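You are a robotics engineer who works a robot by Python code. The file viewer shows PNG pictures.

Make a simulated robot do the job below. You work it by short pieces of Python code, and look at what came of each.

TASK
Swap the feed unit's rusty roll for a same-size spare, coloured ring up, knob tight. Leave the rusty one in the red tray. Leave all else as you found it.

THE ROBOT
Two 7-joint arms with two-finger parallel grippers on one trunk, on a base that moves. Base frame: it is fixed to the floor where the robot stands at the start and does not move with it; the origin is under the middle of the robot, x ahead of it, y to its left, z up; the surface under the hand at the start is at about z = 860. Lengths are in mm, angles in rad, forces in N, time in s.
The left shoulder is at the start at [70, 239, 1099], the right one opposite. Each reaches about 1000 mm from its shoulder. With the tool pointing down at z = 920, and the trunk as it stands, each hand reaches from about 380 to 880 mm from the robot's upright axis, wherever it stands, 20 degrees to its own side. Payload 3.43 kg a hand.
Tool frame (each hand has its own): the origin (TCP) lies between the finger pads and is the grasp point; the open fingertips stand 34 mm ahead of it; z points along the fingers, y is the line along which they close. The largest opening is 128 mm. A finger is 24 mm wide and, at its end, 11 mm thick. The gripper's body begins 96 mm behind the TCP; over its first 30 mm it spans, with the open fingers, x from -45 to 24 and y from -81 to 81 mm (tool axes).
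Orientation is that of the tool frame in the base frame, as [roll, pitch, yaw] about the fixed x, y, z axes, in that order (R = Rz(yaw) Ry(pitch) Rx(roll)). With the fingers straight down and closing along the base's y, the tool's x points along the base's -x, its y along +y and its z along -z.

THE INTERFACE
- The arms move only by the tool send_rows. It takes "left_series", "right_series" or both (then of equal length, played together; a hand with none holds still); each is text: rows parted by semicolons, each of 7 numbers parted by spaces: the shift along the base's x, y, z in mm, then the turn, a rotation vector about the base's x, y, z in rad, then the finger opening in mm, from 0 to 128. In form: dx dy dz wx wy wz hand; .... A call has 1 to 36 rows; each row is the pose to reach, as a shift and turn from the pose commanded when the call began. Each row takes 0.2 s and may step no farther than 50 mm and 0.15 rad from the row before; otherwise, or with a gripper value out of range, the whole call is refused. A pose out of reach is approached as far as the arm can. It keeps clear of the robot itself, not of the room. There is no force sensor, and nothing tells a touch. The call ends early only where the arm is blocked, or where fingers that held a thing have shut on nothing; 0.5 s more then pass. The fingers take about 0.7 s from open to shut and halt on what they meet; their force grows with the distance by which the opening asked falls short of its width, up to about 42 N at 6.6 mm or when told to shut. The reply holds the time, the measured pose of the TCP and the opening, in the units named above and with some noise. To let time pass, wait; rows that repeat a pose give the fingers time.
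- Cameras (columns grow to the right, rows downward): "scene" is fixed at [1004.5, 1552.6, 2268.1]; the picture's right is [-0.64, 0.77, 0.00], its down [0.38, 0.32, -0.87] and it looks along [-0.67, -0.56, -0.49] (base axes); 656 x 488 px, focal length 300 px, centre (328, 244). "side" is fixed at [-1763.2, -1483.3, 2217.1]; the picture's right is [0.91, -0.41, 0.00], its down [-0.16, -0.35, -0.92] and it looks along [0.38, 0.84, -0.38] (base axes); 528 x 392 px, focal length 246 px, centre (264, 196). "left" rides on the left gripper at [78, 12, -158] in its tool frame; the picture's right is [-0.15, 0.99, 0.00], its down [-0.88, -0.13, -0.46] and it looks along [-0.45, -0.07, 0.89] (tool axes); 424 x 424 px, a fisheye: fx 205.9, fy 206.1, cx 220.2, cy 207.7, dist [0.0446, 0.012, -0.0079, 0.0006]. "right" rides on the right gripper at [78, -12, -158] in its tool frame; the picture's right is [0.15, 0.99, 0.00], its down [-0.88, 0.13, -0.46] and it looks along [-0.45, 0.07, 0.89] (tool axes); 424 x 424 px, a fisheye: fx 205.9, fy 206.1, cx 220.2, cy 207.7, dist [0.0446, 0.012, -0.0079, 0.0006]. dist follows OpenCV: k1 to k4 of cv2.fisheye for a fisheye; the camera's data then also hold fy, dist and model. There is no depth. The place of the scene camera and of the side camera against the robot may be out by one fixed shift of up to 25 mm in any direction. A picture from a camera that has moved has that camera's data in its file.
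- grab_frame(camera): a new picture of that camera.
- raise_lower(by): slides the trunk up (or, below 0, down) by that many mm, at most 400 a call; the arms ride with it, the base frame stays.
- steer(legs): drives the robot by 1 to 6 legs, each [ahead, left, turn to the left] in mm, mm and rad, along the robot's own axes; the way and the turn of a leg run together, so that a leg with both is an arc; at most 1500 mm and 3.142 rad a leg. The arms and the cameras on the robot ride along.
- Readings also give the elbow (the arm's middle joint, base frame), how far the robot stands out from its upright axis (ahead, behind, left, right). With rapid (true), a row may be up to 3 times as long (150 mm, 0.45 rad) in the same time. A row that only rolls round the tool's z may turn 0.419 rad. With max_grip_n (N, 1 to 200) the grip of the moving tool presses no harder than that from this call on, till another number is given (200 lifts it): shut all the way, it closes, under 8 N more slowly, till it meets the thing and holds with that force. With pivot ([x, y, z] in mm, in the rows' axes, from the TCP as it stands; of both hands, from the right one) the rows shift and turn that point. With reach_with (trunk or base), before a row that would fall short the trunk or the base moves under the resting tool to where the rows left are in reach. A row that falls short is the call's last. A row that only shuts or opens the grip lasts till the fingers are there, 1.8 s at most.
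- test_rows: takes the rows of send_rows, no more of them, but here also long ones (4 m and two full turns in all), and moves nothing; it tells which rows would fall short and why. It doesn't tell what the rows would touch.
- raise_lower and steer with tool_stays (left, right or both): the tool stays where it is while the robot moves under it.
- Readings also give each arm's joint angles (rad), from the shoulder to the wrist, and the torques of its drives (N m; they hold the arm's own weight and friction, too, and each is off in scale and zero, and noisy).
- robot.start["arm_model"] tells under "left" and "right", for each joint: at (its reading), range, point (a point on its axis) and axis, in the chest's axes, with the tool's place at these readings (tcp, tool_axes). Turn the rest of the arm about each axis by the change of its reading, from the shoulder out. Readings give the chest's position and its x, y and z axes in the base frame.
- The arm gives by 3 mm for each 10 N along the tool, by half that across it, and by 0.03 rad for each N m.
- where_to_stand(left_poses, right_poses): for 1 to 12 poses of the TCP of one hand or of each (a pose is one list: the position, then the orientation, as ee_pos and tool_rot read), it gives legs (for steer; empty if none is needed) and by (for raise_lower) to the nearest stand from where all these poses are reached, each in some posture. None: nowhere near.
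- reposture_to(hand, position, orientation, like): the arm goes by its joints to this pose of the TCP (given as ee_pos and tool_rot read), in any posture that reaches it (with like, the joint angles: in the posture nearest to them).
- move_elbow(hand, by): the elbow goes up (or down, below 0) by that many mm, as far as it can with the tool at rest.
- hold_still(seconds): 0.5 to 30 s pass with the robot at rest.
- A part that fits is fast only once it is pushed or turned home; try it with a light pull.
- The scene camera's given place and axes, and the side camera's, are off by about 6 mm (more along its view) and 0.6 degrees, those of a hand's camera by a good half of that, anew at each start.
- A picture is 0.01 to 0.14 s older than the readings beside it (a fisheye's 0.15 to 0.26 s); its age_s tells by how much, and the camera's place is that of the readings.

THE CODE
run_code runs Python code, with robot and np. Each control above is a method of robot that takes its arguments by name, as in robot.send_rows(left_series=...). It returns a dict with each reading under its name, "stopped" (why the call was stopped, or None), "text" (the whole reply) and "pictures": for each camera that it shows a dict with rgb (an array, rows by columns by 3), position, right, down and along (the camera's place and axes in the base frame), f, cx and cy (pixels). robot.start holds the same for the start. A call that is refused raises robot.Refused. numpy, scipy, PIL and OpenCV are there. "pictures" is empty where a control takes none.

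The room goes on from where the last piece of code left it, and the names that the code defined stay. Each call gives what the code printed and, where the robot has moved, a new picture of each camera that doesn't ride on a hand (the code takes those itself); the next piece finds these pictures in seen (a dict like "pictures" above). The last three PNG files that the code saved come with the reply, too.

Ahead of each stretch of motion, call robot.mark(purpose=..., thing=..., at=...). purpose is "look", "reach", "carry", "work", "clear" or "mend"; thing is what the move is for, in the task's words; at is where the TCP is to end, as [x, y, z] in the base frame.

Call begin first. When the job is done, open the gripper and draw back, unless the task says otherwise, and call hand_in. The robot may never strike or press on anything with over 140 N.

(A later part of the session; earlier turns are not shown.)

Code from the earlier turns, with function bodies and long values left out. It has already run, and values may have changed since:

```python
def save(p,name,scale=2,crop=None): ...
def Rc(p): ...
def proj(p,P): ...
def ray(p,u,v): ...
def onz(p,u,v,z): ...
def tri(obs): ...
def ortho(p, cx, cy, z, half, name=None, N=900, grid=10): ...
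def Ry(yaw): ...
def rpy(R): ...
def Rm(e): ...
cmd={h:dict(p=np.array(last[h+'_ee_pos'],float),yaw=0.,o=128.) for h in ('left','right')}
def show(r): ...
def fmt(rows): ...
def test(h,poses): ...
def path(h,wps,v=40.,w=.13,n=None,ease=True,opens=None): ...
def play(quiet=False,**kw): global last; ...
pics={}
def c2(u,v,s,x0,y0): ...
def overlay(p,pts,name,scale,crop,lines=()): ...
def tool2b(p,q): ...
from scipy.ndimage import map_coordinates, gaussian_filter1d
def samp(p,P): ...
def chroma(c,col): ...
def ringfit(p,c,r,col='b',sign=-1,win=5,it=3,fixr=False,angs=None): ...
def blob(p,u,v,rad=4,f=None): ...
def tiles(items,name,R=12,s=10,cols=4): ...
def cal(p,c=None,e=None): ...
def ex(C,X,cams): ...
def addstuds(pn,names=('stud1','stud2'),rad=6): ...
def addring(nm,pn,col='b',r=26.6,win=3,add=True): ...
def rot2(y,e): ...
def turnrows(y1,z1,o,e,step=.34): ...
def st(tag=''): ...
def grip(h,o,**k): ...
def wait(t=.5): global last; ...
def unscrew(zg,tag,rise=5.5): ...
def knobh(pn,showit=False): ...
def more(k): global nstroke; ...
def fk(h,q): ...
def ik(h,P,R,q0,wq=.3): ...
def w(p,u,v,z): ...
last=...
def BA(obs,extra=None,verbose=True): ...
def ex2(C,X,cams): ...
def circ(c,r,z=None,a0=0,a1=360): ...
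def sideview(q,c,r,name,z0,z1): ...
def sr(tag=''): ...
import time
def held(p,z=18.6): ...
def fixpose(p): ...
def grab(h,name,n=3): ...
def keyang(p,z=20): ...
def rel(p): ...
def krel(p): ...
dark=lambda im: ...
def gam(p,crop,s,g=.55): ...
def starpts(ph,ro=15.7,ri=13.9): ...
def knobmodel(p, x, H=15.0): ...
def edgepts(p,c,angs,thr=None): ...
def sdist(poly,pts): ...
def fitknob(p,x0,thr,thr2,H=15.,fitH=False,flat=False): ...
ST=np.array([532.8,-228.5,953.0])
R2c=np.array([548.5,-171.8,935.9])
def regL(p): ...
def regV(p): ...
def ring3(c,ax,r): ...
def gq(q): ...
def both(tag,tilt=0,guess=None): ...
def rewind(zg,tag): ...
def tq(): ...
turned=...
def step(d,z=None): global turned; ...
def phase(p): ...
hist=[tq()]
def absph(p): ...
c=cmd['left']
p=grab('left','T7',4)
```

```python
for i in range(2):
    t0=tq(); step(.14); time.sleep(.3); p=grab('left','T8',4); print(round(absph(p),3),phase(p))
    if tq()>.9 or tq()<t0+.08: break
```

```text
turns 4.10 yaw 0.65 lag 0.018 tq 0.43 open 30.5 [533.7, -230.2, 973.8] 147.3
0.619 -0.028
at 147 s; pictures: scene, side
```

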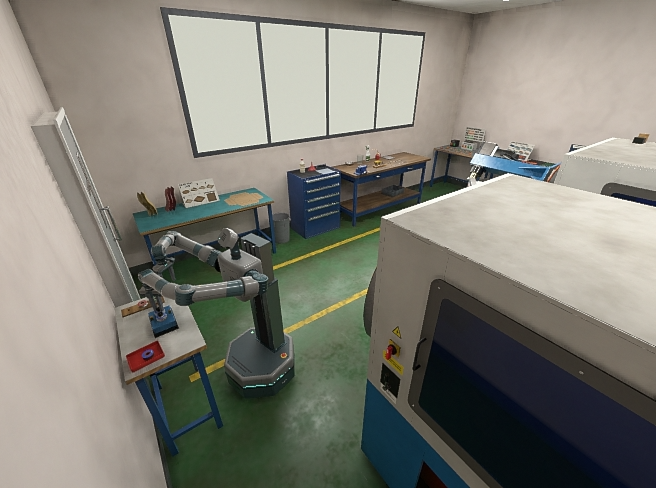

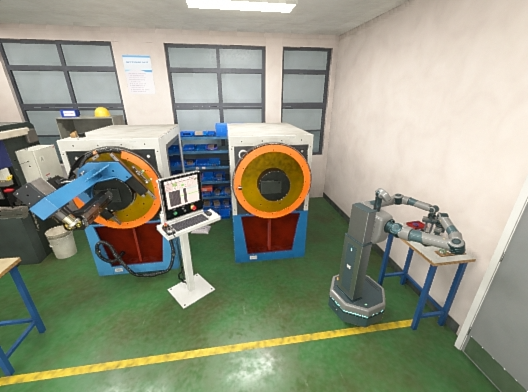

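```python
robot.mark(purpose='clear',thing='knob',at=[490,-170,1090])
grip('left',44)
if last['left_opening']<40: wait()
assert last['left_opening']>40
c=cmd['left']
play(left=path('left',[(*c['p'][:2],1015,c['yaw'],46),(490,-170,1090,0.1,110)],v=35))
time.sleep(.3); F=grab('left','F',6); G=grab('right','G',6)
save(F,'l.png',2.4)
qb=regV(G); uv=proj(qb,(ST+R2c)/2); cr=(int(uv[0])-38,int(uv[1])-38,int(uv[0])+38,int(uv[1])+38); up=np.array([0,0,1.])
overlay(gq(qb),[],'a.png',12,cr,[ring3(np.array([*c_[:2],954.9]),up,4.4) for c_ in(ST,R2c)])
uv=proj(cal(F),(ST+R2c)/2); gam(F,(int(uv[0])-50,int(uv[1])-38,int(uv[0])+50,int(uv[1])+38),10,.8).save('b.png')
for nm,col in(('green','g'),('red','r'),('roll1','b'),('roll2','b')): addring(nm,'F',col,win=5,add=False)
```

```text
left [ 490.4 -171.9 1090. ] yaw 0.099 zax [ 0.002  0.007 -1.   ] open 110.1 
   q [1.932, -0.112, -1.381, 1.419, -1.239, 1.766, -1.447] 
   tq [21.36, 5.72, 6.55, -3.1, 0.09, 0.31, 0.26] elbow [463.2, 160.1, 1255.0]
right [ 372.6 -401.4 1009.6] yaw -1.201 zax [-0.001 -0.001 -1.   ] open 77.1 
   q [2.306, 1.377, -1.876, 2.337, -1.182, 1.777, -0.963] 
   tq [9.8, -11.68, 8.45, -3.61, 0.29, -0.23, 0.11] elbow [160.4, -655.5, 1165.2]
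clock 149.9 stopped None chest [3.3, -2.4, 1099.3]
V ring [ 530.974 -231.008  935.9  ] 26.174266617217597 65 [ 531.513 -231.092  935.9  ] 18.243313914129576 64
green F [ 472.364 -434.486  891.566] 25.46 74
red F [ 553.546 -457.055  891.562] 25.55 68
roll1 F [ 532.734 -228.643  935.862] 26.1 72
roll2 F [ 548.855 -172.237  935.87 ] 26.08 64
at 150 s; pictures: scene, side, l.png, a.png, b.png
```

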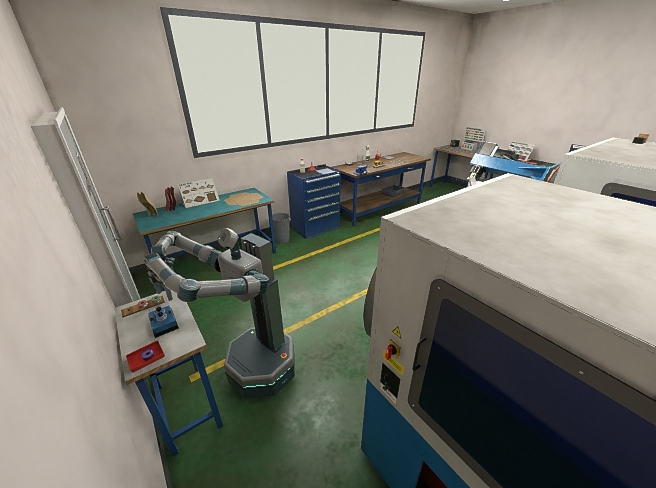

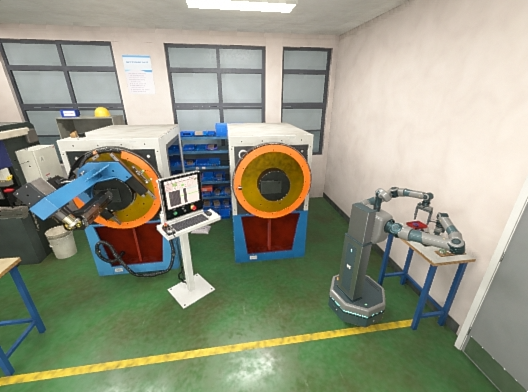

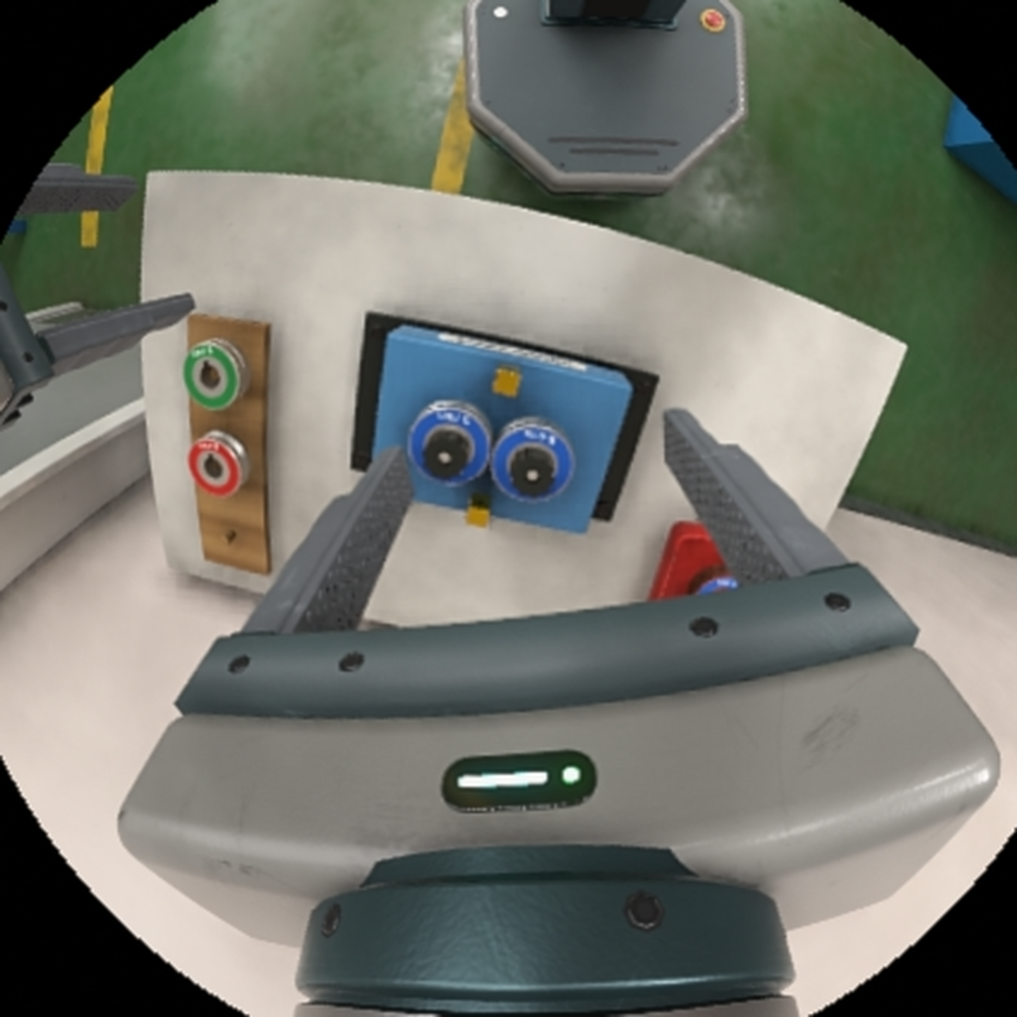

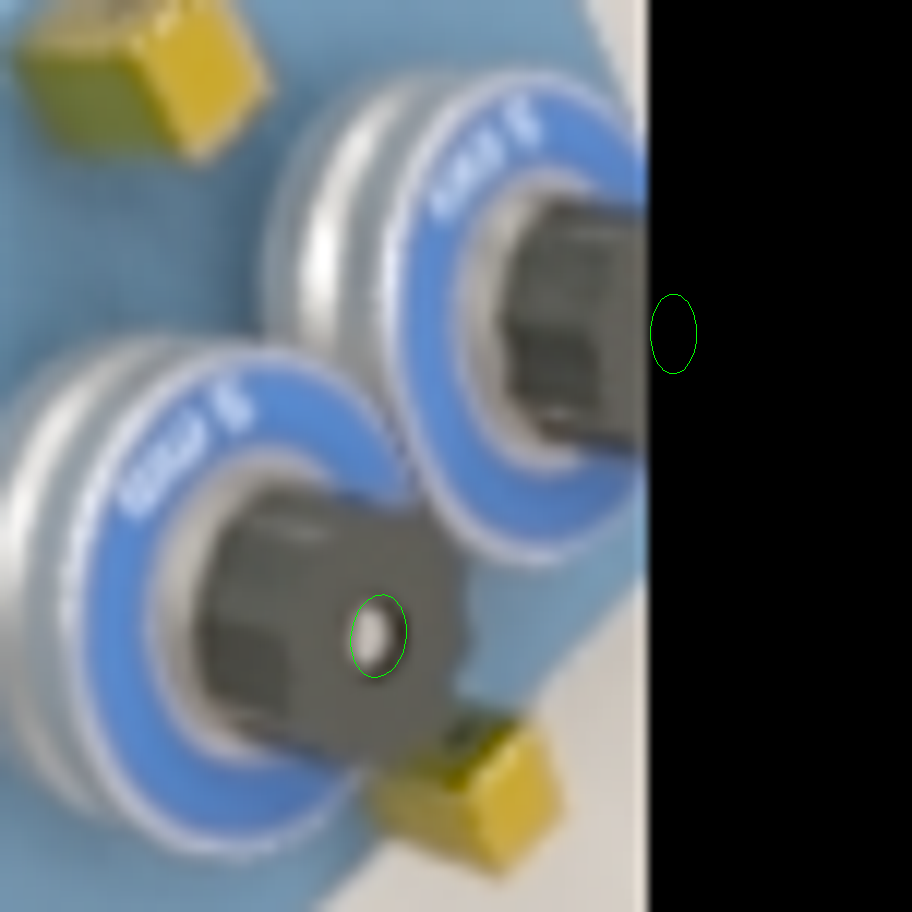

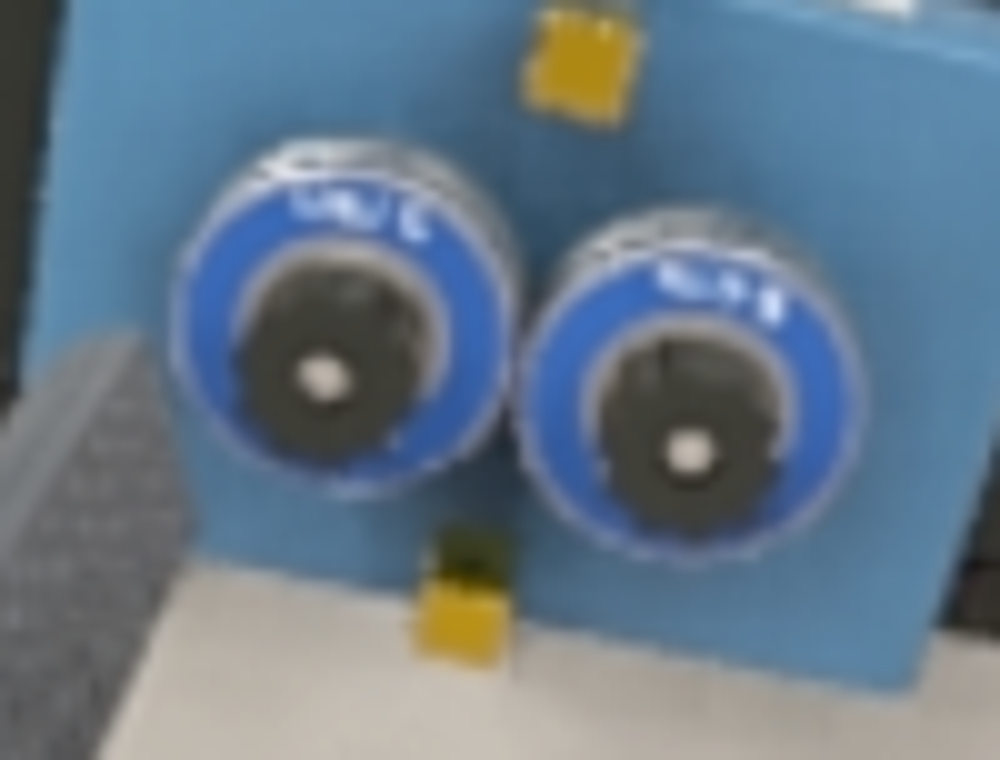

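Request:
hand_in()

```text
Handed in.
```

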